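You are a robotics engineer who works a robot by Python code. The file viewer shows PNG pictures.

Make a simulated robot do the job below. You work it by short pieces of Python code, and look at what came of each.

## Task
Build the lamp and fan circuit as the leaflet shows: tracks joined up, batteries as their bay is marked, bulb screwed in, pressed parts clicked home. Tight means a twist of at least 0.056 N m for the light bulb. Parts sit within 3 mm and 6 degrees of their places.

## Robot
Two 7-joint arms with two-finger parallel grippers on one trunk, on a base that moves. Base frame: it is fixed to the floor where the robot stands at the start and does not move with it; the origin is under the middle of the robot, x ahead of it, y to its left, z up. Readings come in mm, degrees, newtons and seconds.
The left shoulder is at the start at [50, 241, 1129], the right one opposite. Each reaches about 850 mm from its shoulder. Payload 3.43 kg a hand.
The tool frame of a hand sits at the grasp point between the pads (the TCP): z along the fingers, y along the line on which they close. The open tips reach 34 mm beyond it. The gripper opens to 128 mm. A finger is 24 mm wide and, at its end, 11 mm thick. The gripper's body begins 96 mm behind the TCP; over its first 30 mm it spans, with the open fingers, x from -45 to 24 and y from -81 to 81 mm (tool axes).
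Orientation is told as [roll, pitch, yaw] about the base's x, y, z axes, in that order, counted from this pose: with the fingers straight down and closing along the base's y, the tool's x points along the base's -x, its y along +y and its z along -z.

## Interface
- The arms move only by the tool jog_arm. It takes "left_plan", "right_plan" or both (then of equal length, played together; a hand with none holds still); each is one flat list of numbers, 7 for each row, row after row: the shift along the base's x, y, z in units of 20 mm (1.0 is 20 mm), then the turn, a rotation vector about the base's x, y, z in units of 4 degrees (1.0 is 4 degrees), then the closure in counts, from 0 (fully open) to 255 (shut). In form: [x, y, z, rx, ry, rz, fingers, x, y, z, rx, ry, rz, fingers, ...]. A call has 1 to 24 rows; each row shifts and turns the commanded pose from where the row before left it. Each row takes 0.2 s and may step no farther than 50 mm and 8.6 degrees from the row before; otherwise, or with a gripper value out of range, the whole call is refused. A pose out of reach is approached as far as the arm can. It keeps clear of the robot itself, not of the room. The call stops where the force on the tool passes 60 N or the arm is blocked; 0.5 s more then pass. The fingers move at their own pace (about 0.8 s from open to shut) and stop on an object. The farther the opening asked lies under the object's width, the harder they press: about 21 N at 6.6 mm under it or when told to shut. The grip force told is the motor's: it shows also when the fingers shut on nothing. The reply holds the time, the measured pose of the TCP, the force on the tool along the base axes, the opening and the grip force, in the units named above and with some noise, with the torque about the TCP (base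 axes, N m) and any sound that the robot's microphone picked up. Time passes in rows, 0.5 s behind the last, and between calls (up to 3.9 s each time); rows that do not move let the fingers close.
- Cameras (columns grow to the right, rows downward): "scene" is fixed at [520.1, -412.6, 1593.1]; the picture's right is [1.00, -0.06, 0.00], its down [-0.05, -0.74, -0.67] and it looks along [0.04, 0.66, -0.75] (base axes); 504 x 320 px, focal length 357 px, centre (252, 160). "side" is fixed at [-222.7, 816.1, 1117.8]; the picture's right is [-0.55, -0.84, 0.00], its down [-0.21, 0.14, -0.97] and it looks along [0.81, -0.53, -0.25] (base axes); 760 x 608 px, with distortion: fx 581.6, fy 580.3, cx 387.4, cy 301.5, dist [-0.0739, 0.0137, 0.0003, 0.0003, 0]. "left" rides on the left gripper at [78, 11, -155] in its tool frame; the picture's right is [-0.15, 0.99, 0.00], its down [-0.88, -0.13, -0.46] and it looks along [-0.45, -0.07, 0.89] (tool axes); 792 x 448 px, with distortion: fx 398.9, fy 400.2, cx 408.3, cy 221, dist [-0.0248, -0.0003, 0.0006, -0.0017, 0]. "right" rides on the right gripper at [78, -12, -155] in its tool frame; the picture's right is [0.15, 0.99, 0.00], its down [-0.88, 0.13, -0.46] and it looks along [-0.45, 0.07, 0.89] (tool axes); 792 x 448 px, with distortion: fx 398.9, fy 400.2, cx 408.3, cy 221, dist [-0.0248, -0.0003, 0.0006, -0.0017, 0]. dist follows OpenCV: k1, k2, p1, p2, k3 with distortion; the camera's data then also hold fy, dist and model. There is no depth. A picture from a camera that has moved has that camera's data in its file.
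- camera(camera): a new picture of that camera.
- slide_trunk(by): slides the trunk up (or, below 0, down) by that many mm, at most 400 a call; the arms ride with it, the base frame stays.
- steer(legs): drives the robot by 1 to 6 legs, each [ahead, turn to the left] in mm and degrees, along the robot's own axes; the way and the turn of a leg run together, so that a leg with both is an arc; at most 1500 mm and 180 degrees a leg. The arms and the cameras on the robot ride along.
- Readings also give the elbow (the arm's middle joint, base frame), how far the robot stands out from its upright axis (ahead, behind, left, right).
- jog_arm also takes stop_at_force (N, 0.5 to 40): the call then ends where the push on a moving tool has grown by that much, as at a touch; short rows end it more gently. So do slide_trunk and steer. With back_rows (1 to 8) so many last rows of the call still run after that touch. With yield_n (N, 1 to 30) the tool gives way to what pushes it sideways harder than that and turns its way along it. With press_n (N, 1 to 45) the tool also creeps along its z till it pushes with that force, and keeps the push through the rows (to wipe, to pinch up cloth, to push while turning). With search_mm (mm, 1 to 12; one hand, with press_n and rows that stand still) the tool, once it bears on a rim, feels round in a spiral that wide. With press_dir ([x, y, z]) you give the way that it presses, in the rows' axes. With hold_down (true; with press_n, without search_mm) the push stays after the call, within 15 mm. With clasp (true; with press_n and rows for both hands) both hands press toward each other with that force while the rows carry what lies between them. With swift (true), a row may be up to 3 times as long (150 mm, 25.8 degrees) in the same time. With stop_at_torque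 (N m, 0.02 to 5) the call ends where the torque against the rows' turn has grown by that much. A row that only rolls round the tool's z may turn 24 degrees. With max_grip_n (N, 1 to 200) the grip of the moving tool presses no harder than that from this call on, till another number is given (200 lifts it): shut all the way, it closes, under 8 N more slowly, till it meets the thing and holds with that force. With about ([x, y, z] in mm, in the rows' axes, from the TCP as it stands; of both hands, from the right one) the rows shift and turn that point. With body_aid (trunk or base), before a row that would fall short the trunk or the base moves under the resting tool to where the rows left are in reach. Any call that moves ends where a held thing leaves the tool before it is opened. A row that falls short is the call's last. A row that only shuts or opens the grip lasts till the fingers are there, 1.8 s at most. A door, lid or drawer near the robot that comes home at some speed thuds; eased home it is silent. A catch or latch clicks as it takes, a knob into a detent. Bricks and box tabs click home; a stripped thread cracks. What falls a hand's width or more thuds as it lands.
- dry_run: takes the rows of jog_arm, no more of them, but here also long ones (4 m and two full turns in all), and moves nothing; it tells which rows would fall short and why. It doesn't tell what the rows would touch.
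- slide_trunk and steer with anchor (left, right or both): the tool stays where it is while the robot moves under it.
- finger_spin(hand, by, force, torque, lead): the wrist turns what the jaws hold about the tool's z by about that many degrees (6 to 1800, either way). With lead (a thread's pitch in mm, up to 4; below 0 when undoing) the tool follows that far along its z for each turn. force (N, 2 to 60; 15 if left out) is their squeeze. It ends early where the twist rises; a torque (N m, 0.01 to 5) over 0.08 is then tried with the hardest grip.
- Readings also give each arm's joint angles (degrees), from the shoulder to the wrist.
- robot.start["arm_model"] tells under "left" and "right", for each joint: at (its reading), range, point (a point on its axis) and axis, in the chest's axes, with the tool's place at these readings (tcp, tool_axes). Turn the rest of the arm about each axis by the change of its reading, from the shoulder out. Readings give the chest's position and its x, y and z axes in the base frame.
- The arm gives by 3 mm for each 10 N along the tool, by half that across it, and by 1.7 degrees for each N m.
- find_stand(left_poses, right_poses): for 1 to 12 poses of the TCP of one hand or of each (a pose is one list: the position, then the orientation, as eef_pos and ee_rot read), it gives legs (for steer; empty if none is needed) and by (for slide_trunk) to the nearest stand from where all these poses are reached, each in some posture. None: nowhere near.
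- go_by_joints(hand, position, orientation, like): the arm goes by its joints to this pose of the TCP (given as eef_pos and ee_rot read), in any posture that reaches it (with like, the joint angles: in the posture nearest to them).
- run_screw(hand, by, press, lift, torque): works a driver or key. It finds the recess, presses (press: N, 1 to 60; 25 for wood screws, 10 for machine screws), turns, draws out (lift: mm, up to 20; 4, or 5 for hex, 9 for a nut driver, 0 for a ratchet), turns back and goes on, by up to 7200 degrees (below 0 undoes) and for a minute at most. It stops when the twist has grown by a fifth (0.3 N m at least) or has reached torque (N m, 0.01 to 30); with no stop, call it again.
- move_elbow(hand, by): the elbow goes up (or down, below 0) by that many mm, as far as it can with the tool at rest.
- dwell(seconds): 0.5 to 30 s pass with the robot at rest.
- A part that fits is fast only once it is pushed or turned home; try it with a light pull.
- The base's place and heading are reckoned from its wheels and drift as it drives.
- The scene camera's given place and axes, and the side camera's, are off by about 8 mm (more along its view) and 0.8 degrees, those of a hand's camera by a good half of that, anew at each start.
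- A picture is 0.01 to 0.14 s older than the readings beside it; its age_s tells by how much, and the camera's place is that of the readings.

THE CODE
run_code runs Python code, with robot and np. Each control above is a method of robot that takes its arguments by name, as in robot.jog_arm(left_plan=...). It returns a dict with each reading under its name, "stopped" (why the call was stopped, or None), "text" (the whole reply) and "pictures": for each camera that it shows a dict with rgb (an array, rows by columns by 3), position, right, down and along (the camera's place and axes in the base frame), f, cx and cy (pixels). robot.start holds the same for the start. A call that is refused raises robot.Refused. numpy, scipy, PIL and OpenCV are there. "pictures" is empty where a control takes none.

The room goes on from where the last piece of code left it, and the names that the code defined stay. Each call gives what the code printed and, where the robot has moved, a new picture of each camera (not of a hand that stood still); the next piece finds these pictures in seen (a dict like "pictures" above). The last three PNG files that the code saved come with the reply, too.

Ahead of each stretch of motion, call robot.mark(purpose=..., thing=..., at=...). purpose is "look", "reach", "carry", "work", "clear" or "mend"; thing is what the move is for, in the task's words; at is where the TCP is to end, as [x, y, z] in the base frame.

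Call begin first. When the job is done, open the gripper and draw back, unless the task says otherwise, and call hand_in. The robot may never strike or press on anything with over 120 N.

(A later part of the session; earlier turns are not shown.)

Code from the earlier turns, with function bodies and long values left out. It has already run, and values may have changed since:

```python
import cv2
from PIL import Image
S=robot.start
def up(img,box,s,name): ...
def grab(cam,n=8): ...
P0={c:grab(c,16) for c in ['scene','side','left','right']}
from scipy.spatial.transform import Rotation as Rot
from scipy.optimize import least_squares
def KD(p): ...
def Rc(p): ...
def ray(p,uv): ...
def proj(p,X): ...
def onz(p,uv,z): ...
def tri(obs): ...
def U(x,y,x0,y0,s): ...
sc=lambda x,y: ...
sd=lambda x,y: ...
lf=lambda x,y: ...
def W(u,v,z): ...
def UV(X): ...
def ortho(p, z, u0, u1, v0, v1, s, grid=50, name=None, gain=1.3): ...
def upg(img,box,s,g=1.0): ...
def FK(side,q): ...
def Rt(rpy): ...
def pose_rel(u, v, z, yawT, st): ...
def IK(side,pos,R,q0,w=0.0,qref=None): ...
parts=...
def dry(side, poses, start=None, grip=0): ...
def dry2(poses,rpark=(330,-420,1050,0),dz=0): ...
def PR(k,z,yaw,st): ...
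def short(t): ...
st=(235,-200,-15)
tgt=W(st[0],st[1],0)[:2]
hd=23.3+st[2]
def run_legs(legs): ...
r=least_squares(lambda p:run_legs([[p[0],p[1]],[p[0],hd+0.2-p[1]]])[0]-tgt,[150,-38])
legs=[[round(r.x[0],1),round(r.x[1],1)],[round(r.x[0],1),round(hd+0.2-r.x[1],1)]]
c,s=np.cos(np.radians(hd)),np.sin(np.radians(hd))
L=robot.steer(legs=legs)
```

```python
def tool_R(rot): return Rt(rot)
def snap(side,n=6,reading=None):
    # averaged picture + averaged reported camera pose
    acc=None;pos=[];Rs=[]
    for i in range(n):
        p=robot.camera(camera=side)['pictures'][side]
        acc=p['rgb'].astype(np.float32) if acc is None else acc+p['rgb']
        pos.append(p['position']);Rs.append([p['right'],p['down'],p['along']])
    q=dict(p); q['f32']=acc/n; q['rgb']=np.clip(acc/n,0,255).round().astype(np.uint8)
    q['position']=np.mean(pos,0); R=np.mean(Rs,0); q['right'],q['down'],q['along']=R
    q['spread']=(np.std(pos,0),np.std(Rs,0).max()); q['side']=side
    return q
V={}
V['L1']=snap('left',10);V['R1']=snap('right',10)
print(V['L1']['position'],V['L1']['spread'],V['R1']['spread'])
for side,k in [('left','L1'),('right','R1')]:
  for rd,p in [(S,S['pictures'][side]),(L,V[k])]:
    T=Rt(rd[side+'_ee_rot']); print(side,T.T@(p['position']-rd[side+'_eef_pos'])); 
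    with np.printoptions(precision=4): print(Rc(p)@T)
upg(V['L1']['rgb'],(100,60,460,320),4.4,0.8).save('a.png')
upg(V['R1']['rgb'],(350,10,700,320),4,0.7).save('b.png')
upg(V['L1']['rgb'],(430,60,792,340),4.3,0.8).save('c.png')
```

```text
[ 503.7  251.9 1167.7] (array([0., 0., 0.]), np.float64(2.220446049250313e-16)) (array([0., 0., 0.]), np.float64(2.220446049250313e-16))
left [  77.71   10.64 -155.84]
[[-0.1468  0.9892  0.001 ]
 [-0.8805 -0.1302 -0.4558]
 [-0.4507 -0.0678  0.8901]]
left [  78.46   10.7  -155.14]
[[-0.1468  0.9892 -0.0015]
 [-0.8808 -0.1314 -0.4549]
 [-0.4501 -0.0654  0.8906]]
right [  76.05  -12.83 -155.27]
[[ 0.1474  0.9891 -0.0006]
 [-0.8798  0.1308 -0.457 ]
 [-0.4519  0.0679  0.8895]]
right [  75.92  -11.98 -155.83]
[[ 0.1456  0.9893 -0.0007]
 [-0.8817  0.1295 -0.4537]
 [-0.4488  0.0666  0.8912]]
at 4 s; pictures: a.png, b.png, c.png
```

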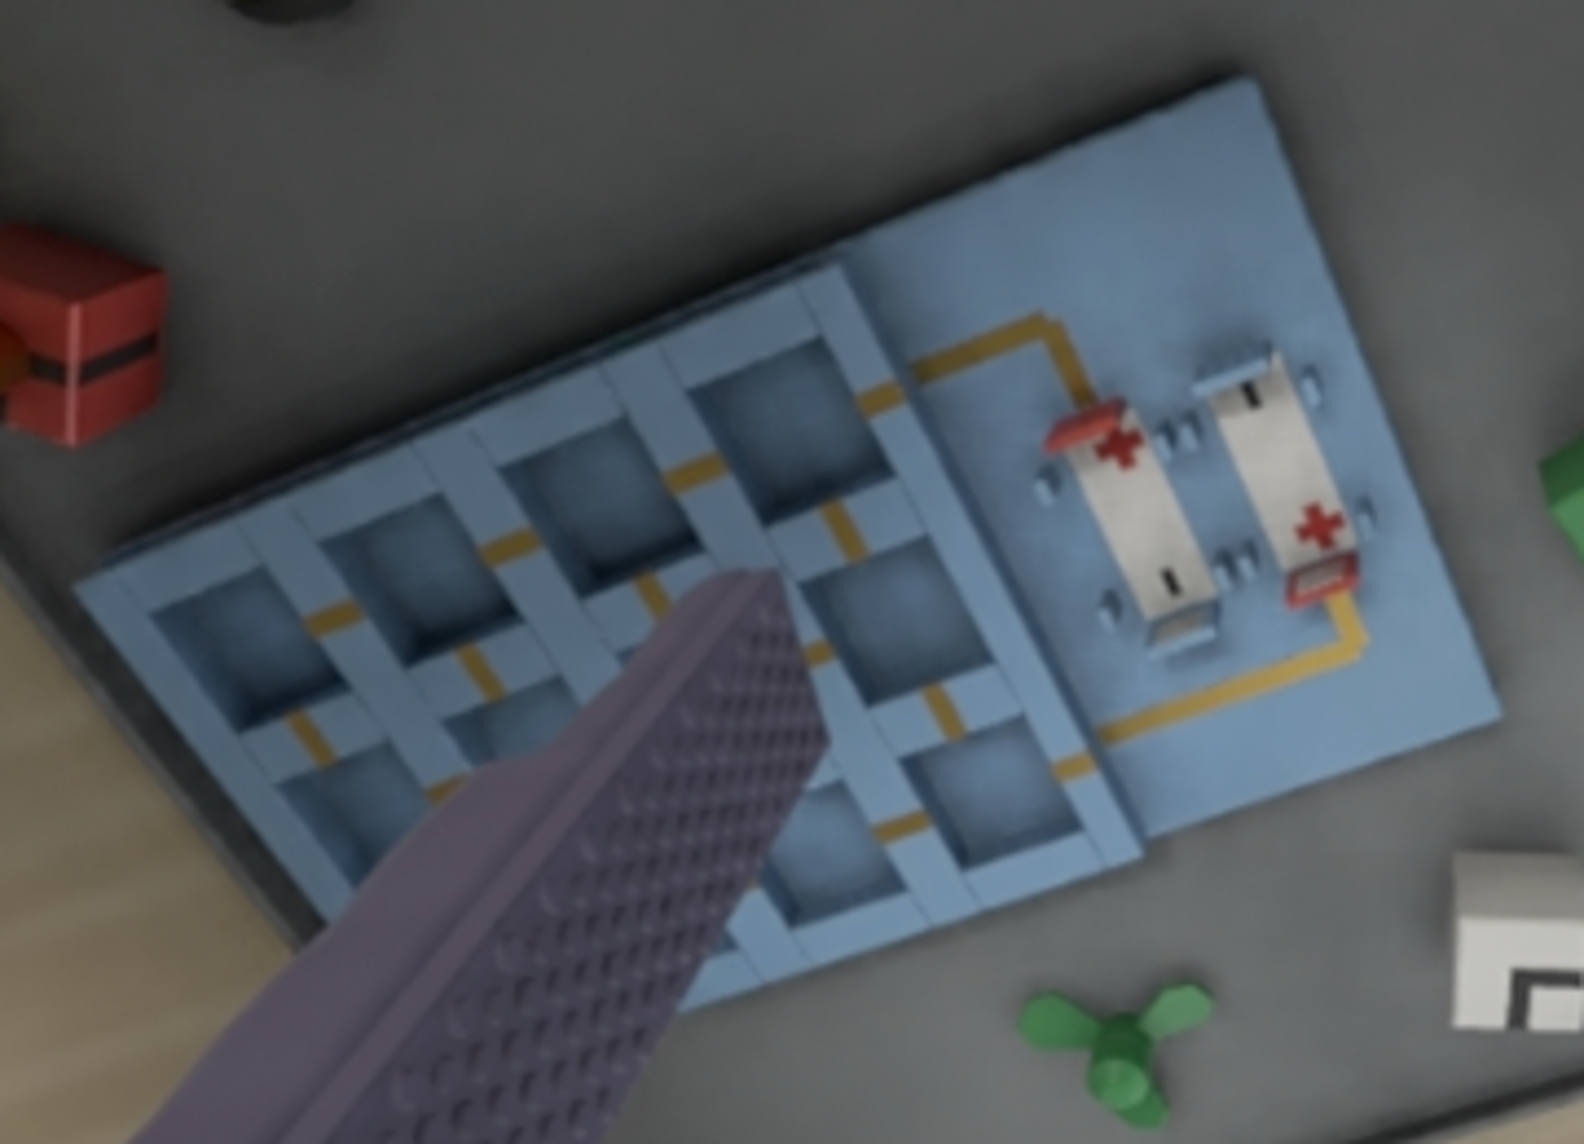

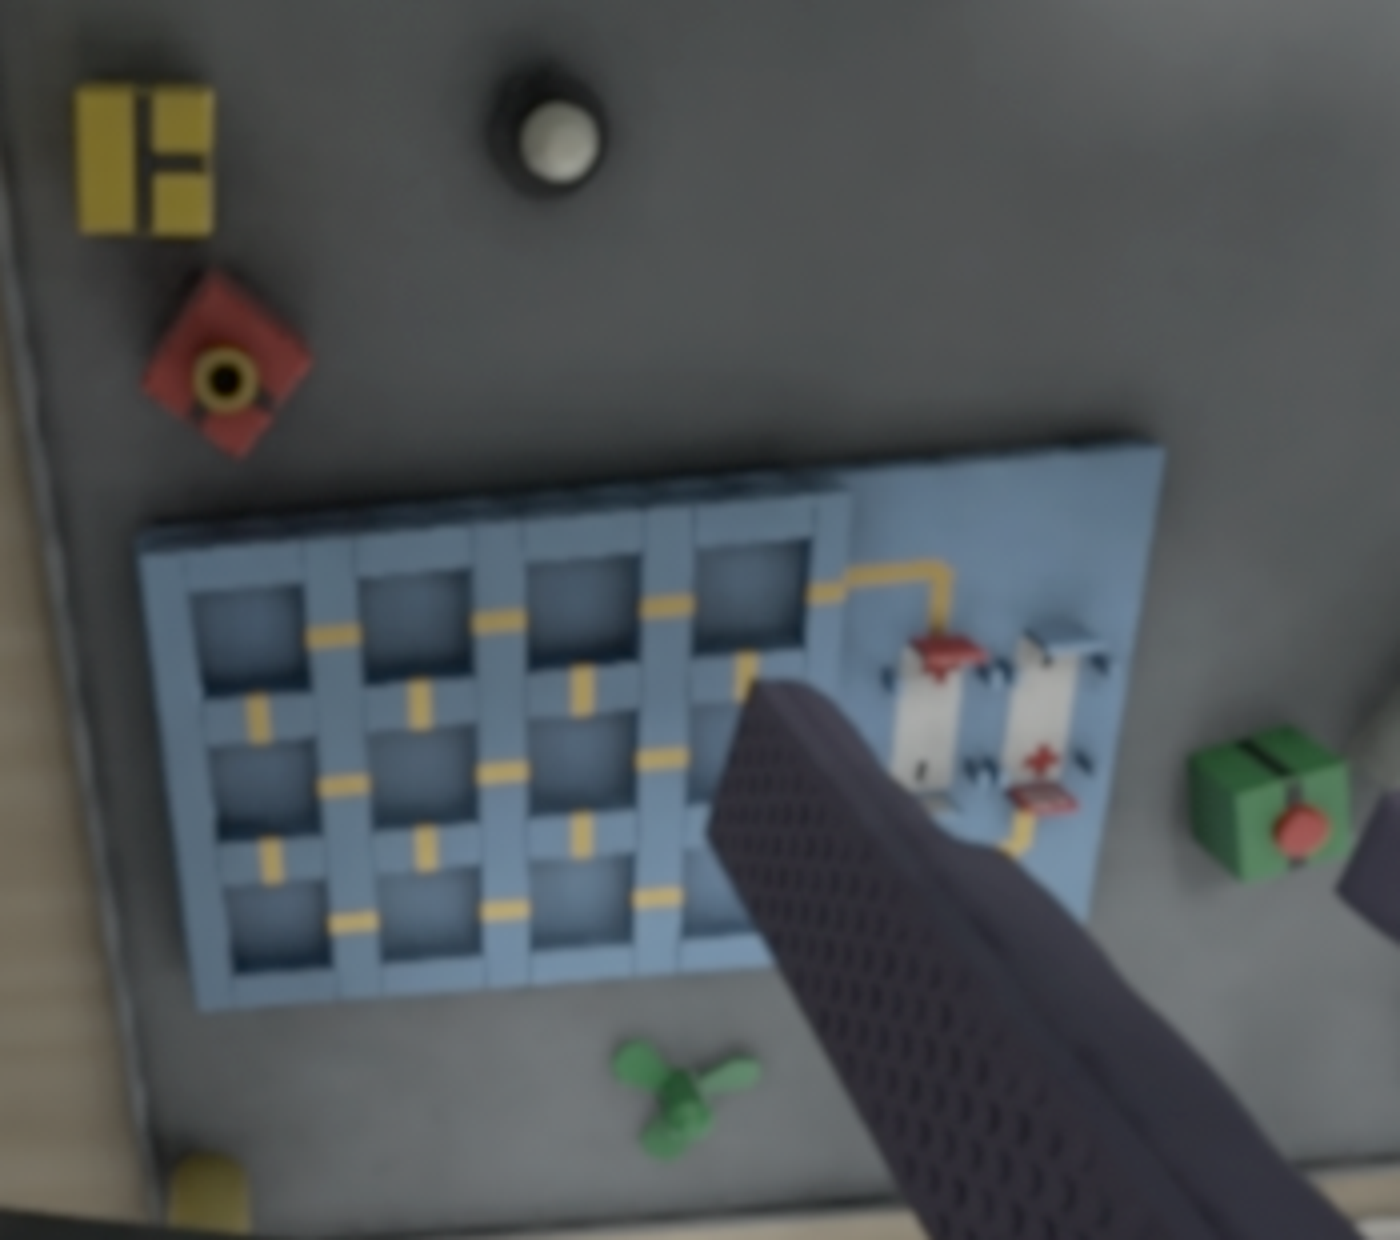

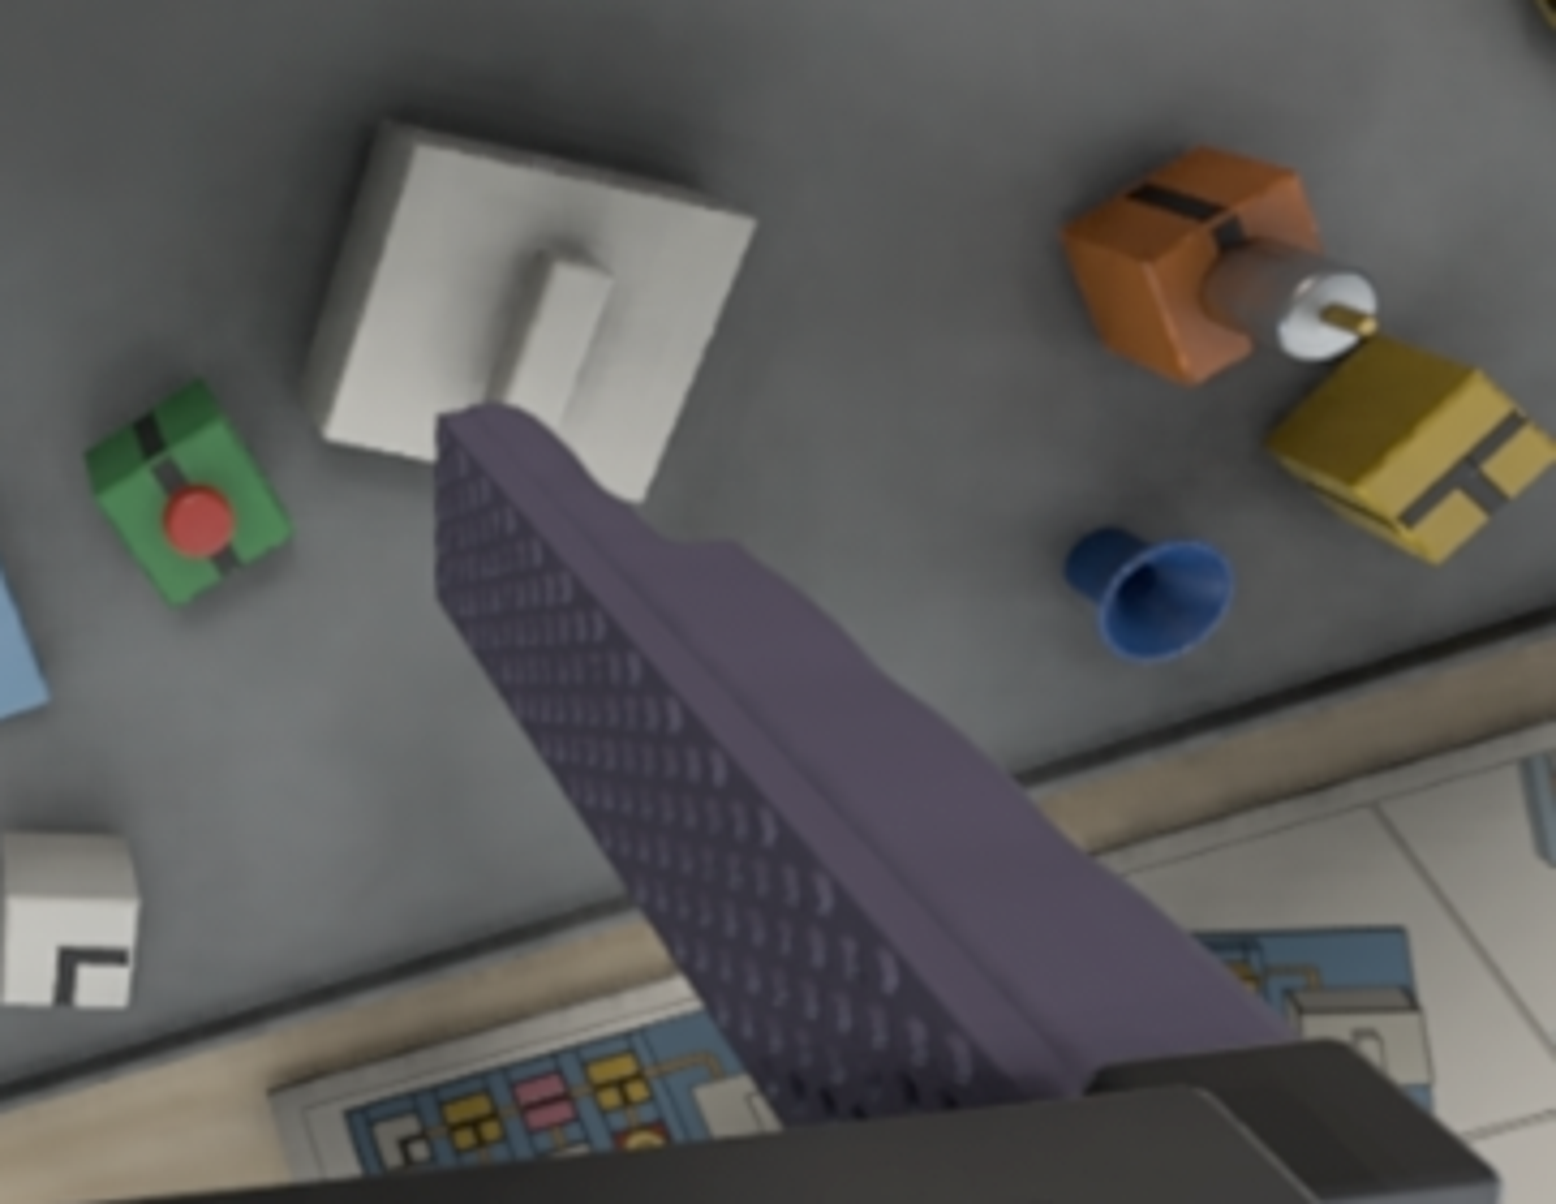

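```python
from scipy.ndimage import map_coordinates, gaussian_filter
def mountR(sg):
    az=np.radians(8.44*sg); tl=np.radians(27.09)
    al=np.array([-np.sin(tl)*np.cos(az),-np.sin(tl)*np.sin(az),np.cos(tl)]); rt=np.array([-np.sin(az),np.cos(az),0])
    return np.array([rt,np.cross(al,rt),al])
RM={'left':mountR(1),'right':mountR(-1)}; TM={'left':np.array([77.8,11.4,-155.3]),'right':np.array([77.8,-11.6,-155.3])}
CAL={'left':np.zeros(6),'right':np.zeros(6)}   # dt mm, dr deg (tool axes)
def toolpose(v):
    s=v['side']; R=Rc(v).T@RM[s]; return np.array(v['position'])-R@TM[s],R
def cam(v,cal=None,dp=None):
    s=v.get('side')
    if s not in RM: return v
    cal=CAL[s] if cal is None else cal
    if 'tp' not in v: v['tp']=toolpose(v)
    p,R=v['tp']
    if dp is None: dp=v.get('dp')
    if dp is not None: p=p+dp[:3]; R=Rot.from_rotvec(np.radians(dp[3:])).as_matrix()@R
    Rcw=RM[s]@Rot.from_rotvec(np.radians(cal[3:])).as_matrix().T@R.T
    q={k:v[k] for k in('f','fy','cx','cy','dist','rgb','f32')}
    q['position']=p+R@(TM[s]+cal[:3]); q['right'],q['down'],q['along']=Rcw; q['R']=Rcw; q['tool']=(p,R)
    return q
_Rc=Rc
def Rc(p): return p['R'] if 'R' in p else _Rc(p)
def t2w(c,X): p,R=c['tool']; return np.atleast_2d(X)@R.T+p
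def draw(c,segs,box,s,name=None,g=0.8,col=(255,0,255),pts=None):
    im=np.array(upg(c['rgb'],box,s,g))
    for A,B in segs:
        X=np.linspace(A,B,6); m=(proj(c,X)-box[:2]+.5)*s-.5
        cv2.polylines(im,[np.round(m*16).astype(np.int32)],False,col,1,cv2.LINE_AA,4)
    if pts is not None:
        for m in (np.array(pts)-box[:2]+.5)*s-.5: cv2.circle(im,tuple(np.round(m*16).astype(int)),20,(0,255,0),-1,cv2.LINE_AA,4)
    if name: Image.fromarray(im).save(name)
    return im
def finger_segs(op):
    S_=[]
    for sg in(-1,1):
        y=sg*op/2
        S_+=[([12,y,34],[-12,y,34]),([12,y,34],[12,y,-60]),([-12,y,34],[-12,y,-60]),([12,y,34],[12,y+sg*11,34]),([12,y+sg*11,34],[12,y+sg*11,-5])]
    return np.array(S_,float)
V['L1']['op']=128;V['R1']['op']=128
c=cam(V['L1']); print(c['tool'][0],L['left_eef_pos'])
fs=[t2w(c,s) for s in finger_segs(128)]
a=draw(c,fs,(210,170,320,300),7,g=0.6); b=draw(c,fs,(505,140,615,270),7,g=0.6)
Image.fromarray(np.hstack([a,b])).save('a.png')
```

```text
[ 582.47  254.32 1012.49] [583.1, 254.9, 1012.7]
at 4 s; pictures: a.png
```

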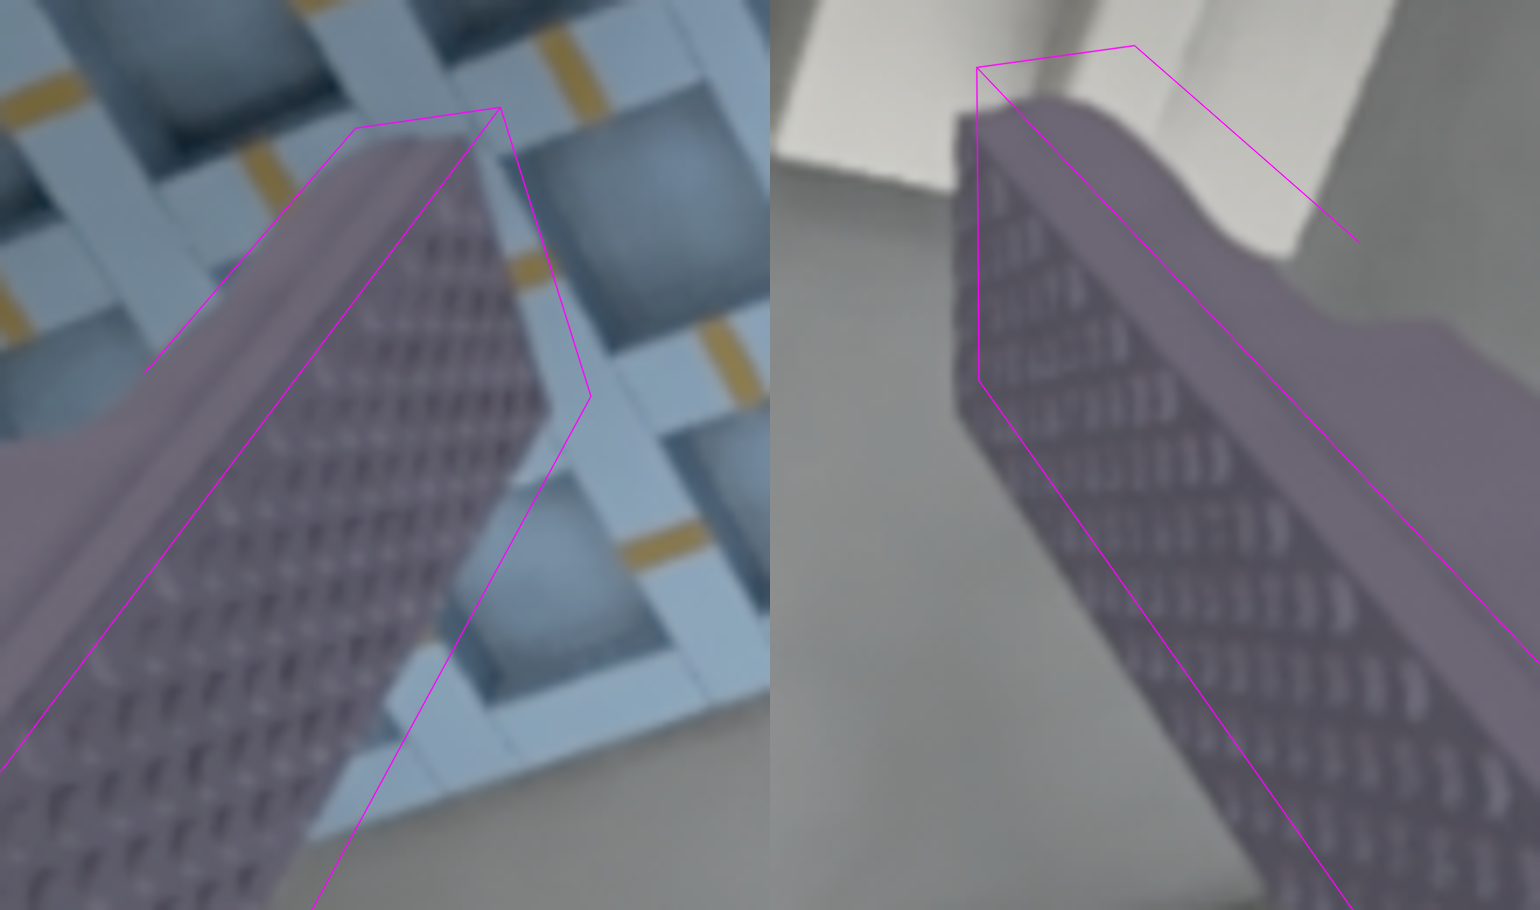

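```python
def hullmask(c,X,m,dil=0):
    uv=proj(c,X); uv=np.clip(uv,-3000,3000)
    cv2.fillConvexPoly(m,cv2.convexHull(np.round(uv).astype(np.int32)),1)
def boxpts(x0,x1,y0,y1,z0,z1): return np.array([[x,y,z] for x in(x0,x1) for y in(y0,y1) for z in(z0,z1)],float)
def gripmask(v,c,extra=()):
    m=np.zeros(c['rgb'].shape[:2],np.uint8); op=v['op']
    for sg in(-1,1):
        y=sg*op/2
        hullmask(c,t2w(c,boxpts(-13.5,13.5,y-sg*1.5,y+sg*13,-12,35.5)),m)
        hullmask(c,t2w(c,boxpts(-14,14,y-sg*1.5,y+sg*19,-96,-3)),m)
    poly=np.array([[0,410],[60,362],[130,358],[610,313],[700,298],[792,300],[792,448],[0,448]]) if v['side']=='left' else np.array([[0,320],[70,270],[130,278],[700,335],[792,380],[792,448],[0,448]])
    cv2.fillPoly(m,[poly],1)
    for X in extra: hullmask(c,X,m)
    m=cv2.dilate(m,np.ones((5,5),np.uint8))
    m[:3]=1;m[-3:]=1;m[:,:3]=1;m[:,-3:]=1
    return m
def find_edges(c,segs,R=4,mask=None,step=3.,thr=3.,trim=2.5):
    # returns idx,t,pt,normal,strength
    img=c['f32']; out=[]
    if len(segs)==0: return None
    segs=np.asarray(segs,float)
    dep=((segs.reshape(-1,3)-c['position'])@Rc(c)[2]).reshape(-1,2).min(1)
    a=proj(c,segs[:,0]);b=proj(c,segs[:,1]); I=[];T=[]
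    for i in range(len(segs)):
        Ln=np.linalg.norm(a[i]-b[i])
        if dep[i]<30 or Ln>1500: continue
        if trim>0 and Ln<2*trim+.5: continue
        n=max(1,int((Ln-2*trim)/step)); t=(trim+(np.arange(n)+.5)*(Ln-2*trim)/n)/Ln
        I+=[i]*n;T+=list(t)
    if not I: return None
    I=np.array(I);T=np.array(T); D=segs[I,1]-segs[I,0]; X=segs[I,0]+T[:,None]*D
    p=proj(c,X); tg=proj(c,X+D*1e-3)-p; tg/=np.linalg.norm(tg,axis=1)[:,None]; nr=np.stack([-tg[:,1],tg[:,0]],1)
    H,Wd=img.shape[:2]
    ok=(p[:,0]>R+2)&(p[:,0]<Wd-R-3)&(p[:,1]>R+2)&(p[:,1]<H-R-3)
    if mask is not None:
        pi=np.clip(np.round(p).astype(int),0,[Wd-1,H-1]); ok&=mask[pi[:,1],pi[:,0]]==0
    I,T,p,tg,nr=I[ok],T[ok],p[ok],tg[ok],nr[ok]
    if len(I)==0: return None
    s=np.arange(-R-1,R+1.01,.25); prof=0
    for o in(-1,0,1):
        q=(p[:,None]+s[None,:,None]*nr[:,None]+o*tg[:,None]).astype(np.float32)
        prof=prof+cv2.remap(img,q[...,0],q[...,1],cv2.INTER_CUBIC)/3
    from scipy.ndimage import gaussian_filter1d
    g=np.linalg.norm(gaussian_filter1d(prof,2.4,axis=1,order=1,mode='nearest'),axis=2)*4
    pk=np.zeros_like(g); pk[:,1:-1]=g[:,1:-1]*((g[:,1:-1]>=g[:,:-2])&(g[:,1:-1]>g[:,2:]))
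    sc_=pk*np.exp(-.5*(s/(.8*R))**2)*(abs(s)<=R)
    j=np.clip(sc_.argmax(1),1,len(s)-2); k=np.arange(len(j))
    y0,y1,y2=g[k,j-1],g[k,j],g[k,j+1]; off=s[j]+.25*.5*(y0-y2)/np.minimum(y0-2*y1+y2,-1e-9)
    ok=(sc_.max(1)>0)&(y1>thr)
    if not ok.any(): return None
    return I[ok],T[ok],(p+off[:,None]*nr)[ok],nr[ok],y1[ok]
def place(segs,x,y,yaw,z=0):
    R=Rot.from_euler('z',yaw,degrees=True).as_matrix(); return np.asarray(segs,float)@R.T+[x,y,z]
PP={}  # parameter values
PRI={} # priors
def setp(**k):
    for n,(v,s) in k.items(): PP[n]=float(v); PRI[n]=(float(v),float(s))
setp(bx=(688,15),by=(92,15),byaw=(23.3,3),bz=(794,10),pitch=(50,2),pw=(34,2),gw=(6,1),fa=(79,3),fb=(104,3),ph=(12,2),pl=(191,6),fw=(12,.6),ftip=(34,.3),fgap=(0,.3))
def cellxy(r,cn,P=PP): return np.array([(1-r)*P['pitch'],(1.5-cn)*P['pitch']])   # r 0=A(far) ; cn 0=left
def board_local(P,skip=()):
    S_=[];p=P['pitch'];h=P['pw']/2;g=P['gw']/2
    for r in range(3):
        for cn in range(4):
            a,b=cellxy(r,cn,P)
            if (r,cn) not in skip:
                S_+=[([a+h,b-h,0],[a+h,b+h,0]),([a-h,b-h,0],[a-h,b+h,0]),([a-h,b+h,0],[a+h,b+h,0]),([a-h,b-h,0],[a+h,b-h,0])]
            if cn<3: S_+=[([a+s*g,b-h,0],[a+s*g,b-p+h,0]) for s in(-1,1)]
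            if r<2: S_+=[([a-h,b+s*g,0],[a-p+h,b+s*g,0]) for s in(-1,1)]
    return np.array(S_,float)
def board_outline(P):
    A,B,z,l=P['fa'],P['fb'],-P['ph'],P['pl']
    return np.array([([A,-B,0],[A,B,0]),([-A,-B,0],[-A,B,0]),([-A,-B,0],[A,-B,0]),([-A,B,0],[A,B,0]),([A,B+8,z],[A,l,z]),([-A,B+8,z],[-A,l,z]),([-A,l,z],[A,l,z])],float)
def m_board(P,v,c): return place(np.vstack([board_local(P),board_outline(P)]),P['bx'],P['by'],P['byaw'],P['bz'])
def m_fing(P,v,c):
    S_=[];w=P['fw'];z=P['ftip']
    for sg in(-1,1):
        y=sg*(v['op']/2+P['fgap'])
        S_+=[([w,y,z],[-w,y,z]),([w,y,z],[w,y,-60]),([-w,y,z],[-w,y,-25])]
    return t2w(c,np.array(S_).reshape(-1,3)).reshape(-1,2,3)
MODELS={'board':m_board,'fing':m_fing}
CN=['tx','ty','tz','rx','ry','rz']
for s in 'lr':
    setp(**{s+n:(0,3.5 if n[0]=='t' else .4) for n in CN})
def camP(P,vn):
    v=V[vn]; s=v['side']
    if s not in RM: return v
    dp=np.array([P.get(vn+n,0.) for n in CN])
    return cam(v,np.array([P[s[0]+n] for n in CN]),dp)
def addview(vn,st=.15,sr=.03): setp(**{vn+n:(0,st if n[0]=='t' else sr) for n in CN})
def vmask(vn,c):
    v=V[vn]
    if v['side'] not in RM: return None
    return gripmask(v,c,v.get('occ',()))
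def measure(obs,R):
    M=[]
    for vn,mn in obs:
        c=camP(PP,vn); segs=MODELS[mn](PP,V[vn],c)
        free=mn.startswith('fing') or mn.startswith('held')
        e=find_edges(c,segs,R,None if free else vmask(vn,c),trim=getattr(MODELS[mn],'trim',2.5))
        if e is not None: M.append((vn,mn,e))
    return M
def resid(P,M):
    out=[];cs={}
    for vn,mn,(I,T,pt,nr,g) in M:
        if vn not in cs: cs[vn]=camP(P,vn)
        c=cs[vn]; segs=MODELS[mn](P,V[vn],c); X=segs[I,0]+T[:,None]*(segs[I,1]-segs[I,0])
        out.append(((proj(c,X)-pt)*nr).sum(1))
    return out
def solve(M,names,sig=.8,pts=(),verbose=True):
    x0=np.array([PP[n] for n in names]); mu=np.array([PRI[n][0] for n in names]); sg=np.array([PRI[n][1] for n in names])
    def f(x):
        P=dict(PP);P.update(zip(names,x)); r=np.concatenate(resid(P,M)) if M else np.zeros(0)
        r=np.sign(r)*np.sqrt(np.log1p((r/.5)**2))*.5/sig
        e=[(proj(camP(P,vn),fn(P))[0]-uv)/s for vn,fn,uv,s in pts]
        return np.concatenate([r,(x-mu)/sg]+e)
    r=least_squares(f,x0,x_scale=sg,max_nfev=25,diff_step=None)
    PP.update(zip(names,r.x))
    for s in RM: CAL[s]=np.array([PP[s[0]+n] for n in CN])
    sd_=np.sqrt(np.diag(np.linalg.inv(r.jac.T@r.jac)))
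    return dict(zip(names,sd_))
def report(M,sd_,skipviews=True):
    print(' '.join(f'{n}={PP[n]:.2f}({s:.2f})' for n,s in sd_.items() if not(skipviews and n[:-2] in V)))
    print(' '.join(f'{vn}/{mn}:n{len(r)},m{np.median(abs(r)):.2f}' for (vn,mn,_),r in zip(M,resid(PP,M))))
def fit(obs,names,Rs=(4,2.5,1.5),pts=(),quiet=False):
    for R in Rs:
        M=measure(obs,R); sd_=solve(M,names,pts=pts)
    if not quiet: report(M,sd_)
    return M
def show(vn,mns,box,s,name=None,M=None,g=.8):
    c=camP(PP,vn); segs=np.vstack([MODELS[m](PP,V[vn],c) for m in mns]) if mns else []
    pts=None
    if M:
        pts=[e[2] for a,b,e in M if a==vn]; pts=np.vstack(pts) if pts else None
    return draw(c,segs,box,s,name,g=g,pts=pts)
def bpt(fn): return lambda P: place([fn(P)],P['bx'],P['by'],P['byaw'],P['bz'])
def fpt(vn,sx,sy): return lambda P: t2w(camP(P,vn),[sx*P['fw'],sy*64,34])
ua=lambda x,y:U(x,y,100,60,4.4); ub=lambda x,y:U(x,y,350,10,4)
pts=[('L1',bpt(lambda P:[-P['fa'],-P['fb'],0]),ua(74,588),.7),('L1',bpt(lambda P:[-P['fa'],P['fb'],0]),ua(840,264),.7),('L1',bpt(lambda P:[P['fa'],P['fb'],0]),ua(1143,856),.7),
('L1',bpt(lambda P:[-P['fa'],P['pl'],-P['ph']]),ua(1252,78),.7),('L1',bpt(lambda P:[P['fa'],P['pl'],-P['ph']]),ua(1502,716),.7),
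('R1',bpt(lambda P:[-P['fa'],-P['fb'],0]),ub(138,552),.7),('R1',bpt(lambda P:[-P['fa'],P['fb'],0]),ub(848,490),.7),('R1',bpt(lambda P:[P['fa'],-P['fb'],0]),ub(201,1011),.7),('R1',bpt(lambda P:[-P['fa'],P['pl'],-P['ph']]),ub(1165,448),.7),
('L1',bpt(lambda P:[-P['pitch']-P['pw']/2,1.5*P['pitch']+P['pw']/2,0]),ua(824,337),.7),('L1',bpt(lambda P:[-P['pitch']-P['pw']/2,1.5*P['pitch']-P['pw']/2,0]),ua(688,390),.7),('L1',bpt(lambda P:[-P['pitch']-P['pw']/2,-1.5*P['pitch']-P['pw']/2,0]),ua(150,611),.7),
('L1',fpt('L1',1,-1),U(470,134,210,170,7),.7),('L1',fpt('L1',-1,-1),U(552,410,210,170,7),.7),('L1',fpt('L1',1,1),U(958-770,115,505,140,7),.7),('L1',fpt('L1',-1,1),U(955-770,410,505,140,7),.7),
('R1',fpt('R1',1,1),ub(755,682),.7),('R1',fpt('R1',-1,1),ub(706,833),.7),('R1',fpt('R1',1,-1),(287,145),1.),('R1',fpt('R1',-1,-1),(287,188),1.5)]
BN=['bx','by','byaw','bz','pitch','pw','gw','fa','fb','ph','pl']; FN=['fw','ftip','fgap']; LN=['l'+n for n in CN]; RN=['r'+n for n in CN]
sd_=solve([],BN+FN+LN+RN,pts=pts); report([],sd_)
OBS=[('L1','board'),('R1','board'),('L1','fing'),('R1','fing')]
M=fit(OBS,BN+FN+LN+RN,Rs=(2.5,1.5,1.5))
show('L1',['board','fing'],(100,60,580,320),3.3,'a.png',M)
```

```text
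bx=706.86(1.65) by=80.24(0.99) byaw=23.36(0.17) bz=786.05(2.72) pitch=50.11(0.39) pw=34.02(0.81) gw=6.00(1.00) fa=80.24(0.60) fb=103.42(0.58) ph=10.57(1.25) pl=200.01(1.12) fw=11.29(0.15) ftip=34.00(0.30) fgap=-0.00(0.30) ltx=0.62(1.00) lty=2.73(0.96) ltz=2.03(0.67) lrx=0.38(0.23) lry=0.17(0.29) lrz=-0.55(0.15) rtx=-2.13(0.83) rty=-1.09(1.08) rtz=-2.26(0.78) rrx=-0.01(0.27) rry=-0.09(0.22) rrz=0.37(0.16)

bx=705.90(0.64) by=81.92(0.28) byaw=23.30(0.08) bz=789.79(1.05) pitch=49.62(0.09) pw=34.58(0.11) gw=6.02(0.23) fa=79.53(0.16) fb=102.42(0.20) ph=10.27(0.40) pl=198.30(0.33) fw=11.61(0.07) ftip=34.00(0.30) fgap=0.01(0.28) ltx=0.80(0.40) lty=2.75(0.28) ltz=2.11(0.90) lrx=0.39(0.06) lry=0.07(0.08) lrz=-0.65(0.08) rtx=-1.68(0.39) rty=-1.47(0.31) rtz=-2.74(0.92) rrx=-0.17(0.07) rry=-0.21(0.08) rrz=0.24(0.08)
L1/board:n504,m0.17 R1/board:n515,m0.15 L1/fing:n164,m0.10 R1/fing:n134,m0.11
at 4 s; pictures: a.png
```

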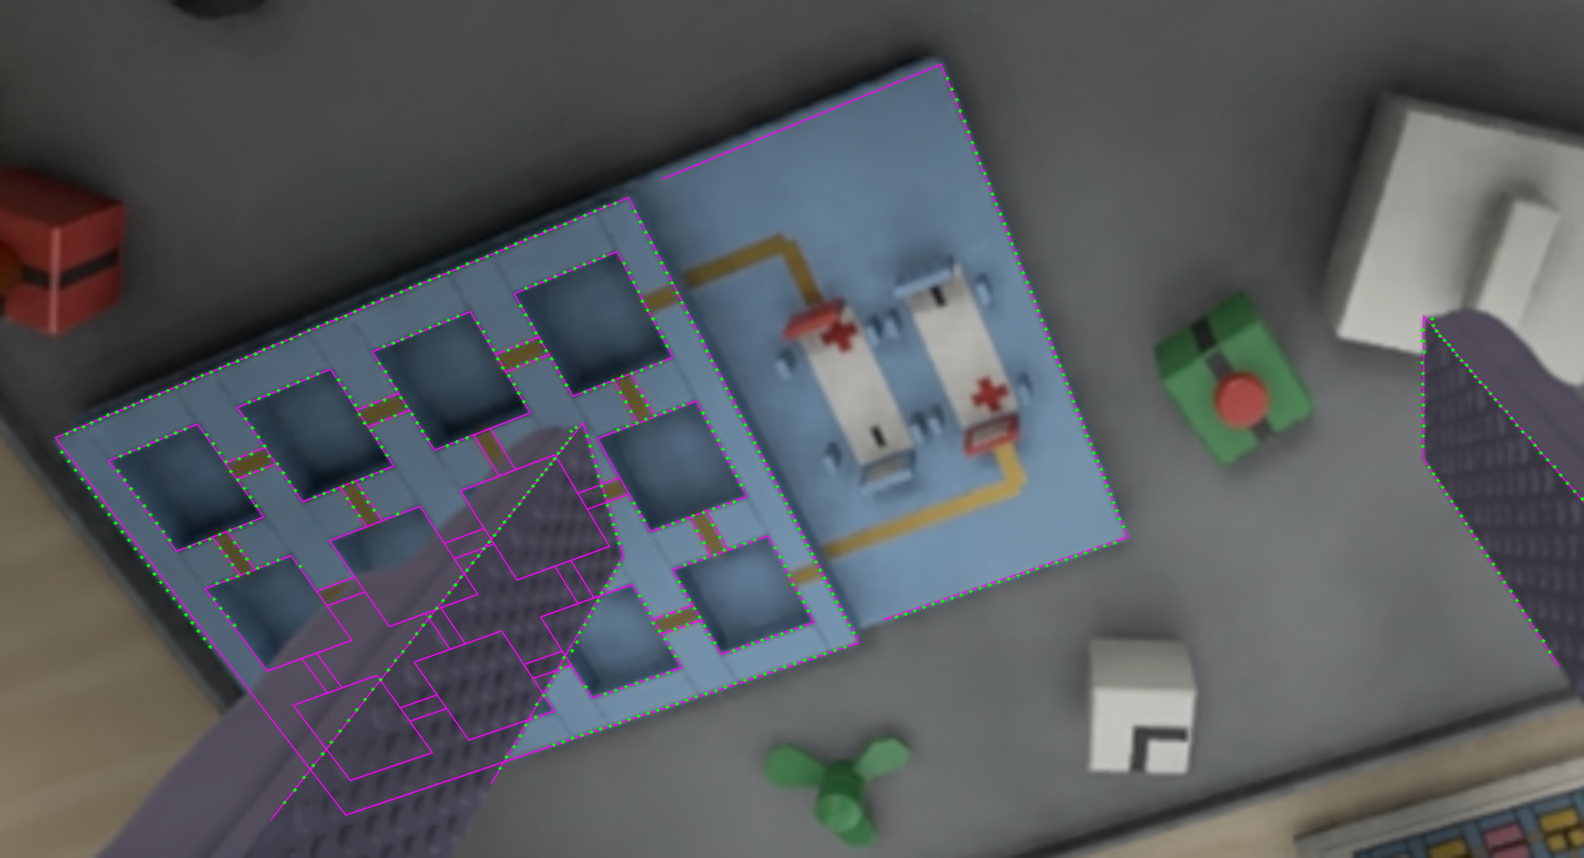

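```python
def camP(P,vn):
    v=V[vn]; s=v['side']
    dp=np.array([P.get(v.get('link',vn)+n,0.) for n in CN])
    if s not in RM:
        q={k:v[k] for k in v if k in('f','fy','cx','cy','dist','rgb','f32')}
        q['position']=v['position']+dp[:3]; q['R']=_Rc(v)@Rot.from_rotvec(np.radians(dp[3:])).as_matrix().T
        q['right'],q['down'],q['along']=q['R']; return q
    return cam(v,np.array([P[s[0]+n] for n in CN]),dp)
V['SC']=dict(P0['scene'],side='scene'); V['SD']=dict(P0['side'],side='side'); V['L0']=dict(P0['left'],side='left',op=128)
addview('SC',15,1.2); addview('SD',15,1.2); addview('L0',15,1.); setp(L0tz=(0,.3),L0rx=(0,.05),L0ry=(0,.05))
addview('L1');addview('R1',.4,.06)
setp(bs=(33,2),bh=(30,3),tz=(770,8))
def box_edges(c,x,y,yaw,z0,z1,ha,hb,bottom=True):
    R=Rot.from_euler('z',yaw,degrees=True).as_matrix(); e=R.T@(c['position']-[x,y,0])
    cs=[(ha,hb),(-ha,hb),(-ha,-hb),(ha,-hb)]; vis=[e[1]>hb+8,e[0]<-ha-8,e[1]<-hb-8,e[0]>ha+8]; S_=[]
    for i in range(4):
        a,b=cs[i],cs[(i+1)%4]
        S_.append(([*a,z1],[*b,z1]))
        S_.append(([*a,z0],[*b,z0]) if(vis[i] and bottom) else ([*a,z0],[a[0]+1e-3,a[1],z0]))
        S_.append(([*a,z0],[*a,z1]) if(vis[i]!=vis[i-1]) else ([*a,z0],[a[0]+1e-3,a[1],z0]))
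    return place(S_,x,y,yaw)
BLK=['green','Y1','Y2','Y3','purple','W1','W2','W3','red','teal','orange','pink']
def mk_block(n):
    def m(P,v,c): return box_edges(c,P[n+'_x'],P[n+'_y'],P[n+'_a'],P['tz'],P['tz']+P['bh'],P['bs']/2,P['bs']/2)
    return m
for n in BLK: MODELS[n]=mk_block(n)
us=lambda x,y:U(x,y,230,140,8); ud=lambda x,y:U(x,y,340,270,7)
pts=[('SC',bpt(lambda P:[-P['fa'],-P['fb'],0]),us(588,958),.7),('SC',bpt(lambda P:[P['fa'],-P['fb'],0]),us(1010,745),.7),('SC',bpt(lambda P:[P['fa'],P['fb'],0]),us(643,287),.7),
('SC',bpt(lambda P:[-P['fa'],P['pl'],-P['ph']]),us(127,292),.7),('SC',bpt(lambda P:[P['fa'],P['pl'],-P['ph']]),us(505,136),.7),
('SD',bpt(lambda P:[-P['fa'],-P['fb'],0]),ud(1097,280),.7),('SD',bpt(lambda P:[P['fa'],-P['fb'],0]),ud(652,209),.7),('SD',bpt(lambda P:[P['fa'],P['fb'],0]),ud(297,358),.7),('SD',bpt(lambda P:[-P['fa'],P['fb'],0]),ud(790,446),.7),('SD',bpt(lambda P:[-P['fa'],P['pl'],-P['ph']]),ud(625,590),.7),
('L0',bpt(lambda P:[-P['fa'],P['pl'],-P['ph']]),(390,293),1.)]
def freept(n,X0):
    setp(**{n+'_x':(X0[0],40),n+'_y':(X0[1],40),n+'_z':(X0[2],30)}); return lambda P:[P[n+'_x'],P[n+'_y'],P[n+'_z']]
uc=lambda x,y:U(x,y,430,60,4.3)
f1=freept('ppin',[417,490,815]);f2=freept('tpin',[329,380,812]);f3=freept('mpin',[563,545,840]);f4=freept('tc1',[640,715,775]);f5=freept('tc2',[518,-140,772]);f6=freept('btop',[518,25,800]);f7=freept('cc',[547,355,800])
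pts+=[('SD',f1,sd(573,428)[1],.7),('L0',f1,lf(725,715)[1],.7),('SC',f1,sc(254,440)[1],1),('SD',f2,sd(954,449)[1],.7),('L0',f2,lf(250,395)[1],.7),('SC',f2,sc(138,541)[1],1),
('SD',f3,sd(304,283)[1],.7),('SC',f3,sc(430,372)[1],1),('L1',f3,uc(1367,324),.7),('L0',f4,lf(1285,1240)[1],1),('SC',f4,sc(497,306)[1],1),('SD',f4,U(527,1045,10,190,5),1),
('SD',f5,sd(1464,198)[1],1),('SC',f5,sc(427,1228)[1],1),('L0',f5,(101.5,309),1),('SD',f6,ud(1265,386),1),('R1',f6,ub(563,143),1),('SC',f6,us(103,755),1),('SD',f7,sd(708,303)[1],1),('L0',f7,lf(160,1187)[1],.7),('L1',f7,uc(417,146),.7)]
FP=[n+k for n in['ppin','tpin','mpin','tc1','tc2','btop','cc'] for k in('_x','_y','_z')]
VN=lambda *a:[v+n for v in a for n in CN]
sd_=solve([],VN('SC','SD','L0')+FP,pts=pts); report([],sd_,False)
print([np.linalg.norm(proj(camP(PP,vn),fn(PP))[0]-uv).round(1).item() for vn,fn,uv,s in pts])
PTS0=pts
zt=800
ortho(camP(PP,'L1'),zt,420,900,-380,450,1.9,name='a.png',gain=1.5)
ortho(camP(PP,'L0'),zt,420,760,80,450,3,name='b.png',gain=1.5)
```

```text
SCtx=6.73(7.81) SCty=-8.69(4.58) SCtz=-5.11(7.13) SCrx=-0.29(0.39) SCry=0.22(0.48) SCrz=-0.52(0.23) SDtx=16.48(4.47) SDty=-6.25(3.53) SDtz=-2.62(4.69) SDrx=0.02(0.18) SDry=-0.12(0.30) SDrz=0.22(0.19) L0tx=8.67(1.03) L0ty=-1.83(1.15) L0tz=-0.00(0.30) L0rx=-0.00(0.05) L0ry=0.00(0.05) L0rz=-0.57(0.24) ppin_x=428.31(1.39) ppin_y=496.27(1.21) ppin_z=814.08(1.80) tpin_x=339.56(1.16) tpin_y=386.12(1.22) tpin_z=811.72(2.03) mpin_x=577.95(0.66) mpin_y=544.49(1.40) mpin_z=836.45(1.55) tc1_x=654.42(2.88) tc1_y=721.90(2.36) tc1_z=773.65(2.38) tc2_x=532.79(1.99) tc2_y=-138.15(1.81) tc2_z=772.57(1.78) btop_x=533.76(0.84) btop_y=26.66(1.01) btop_z=802.25(2.07) cc_x=559.22(0.67) cc_y=360.19(0.68) cc_z=799.39(1.64)

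[0.4, 0.5, 1.0, 0.8, 0.2, 0.6, 0.6, 0.1, 0.6, 1.8, 1.2, 0.1, 0.1, 0.4, 0.1, 0.1, 0.6, 0.4, 0.2, 0.3, 0.1, 0.2, 0.1, 0.3, 0.3, 0.3, 1.1, 0.7, 0.7, 1.0, 0.6, 0.3]
at 4 s; pictures: a.png, b.png
```

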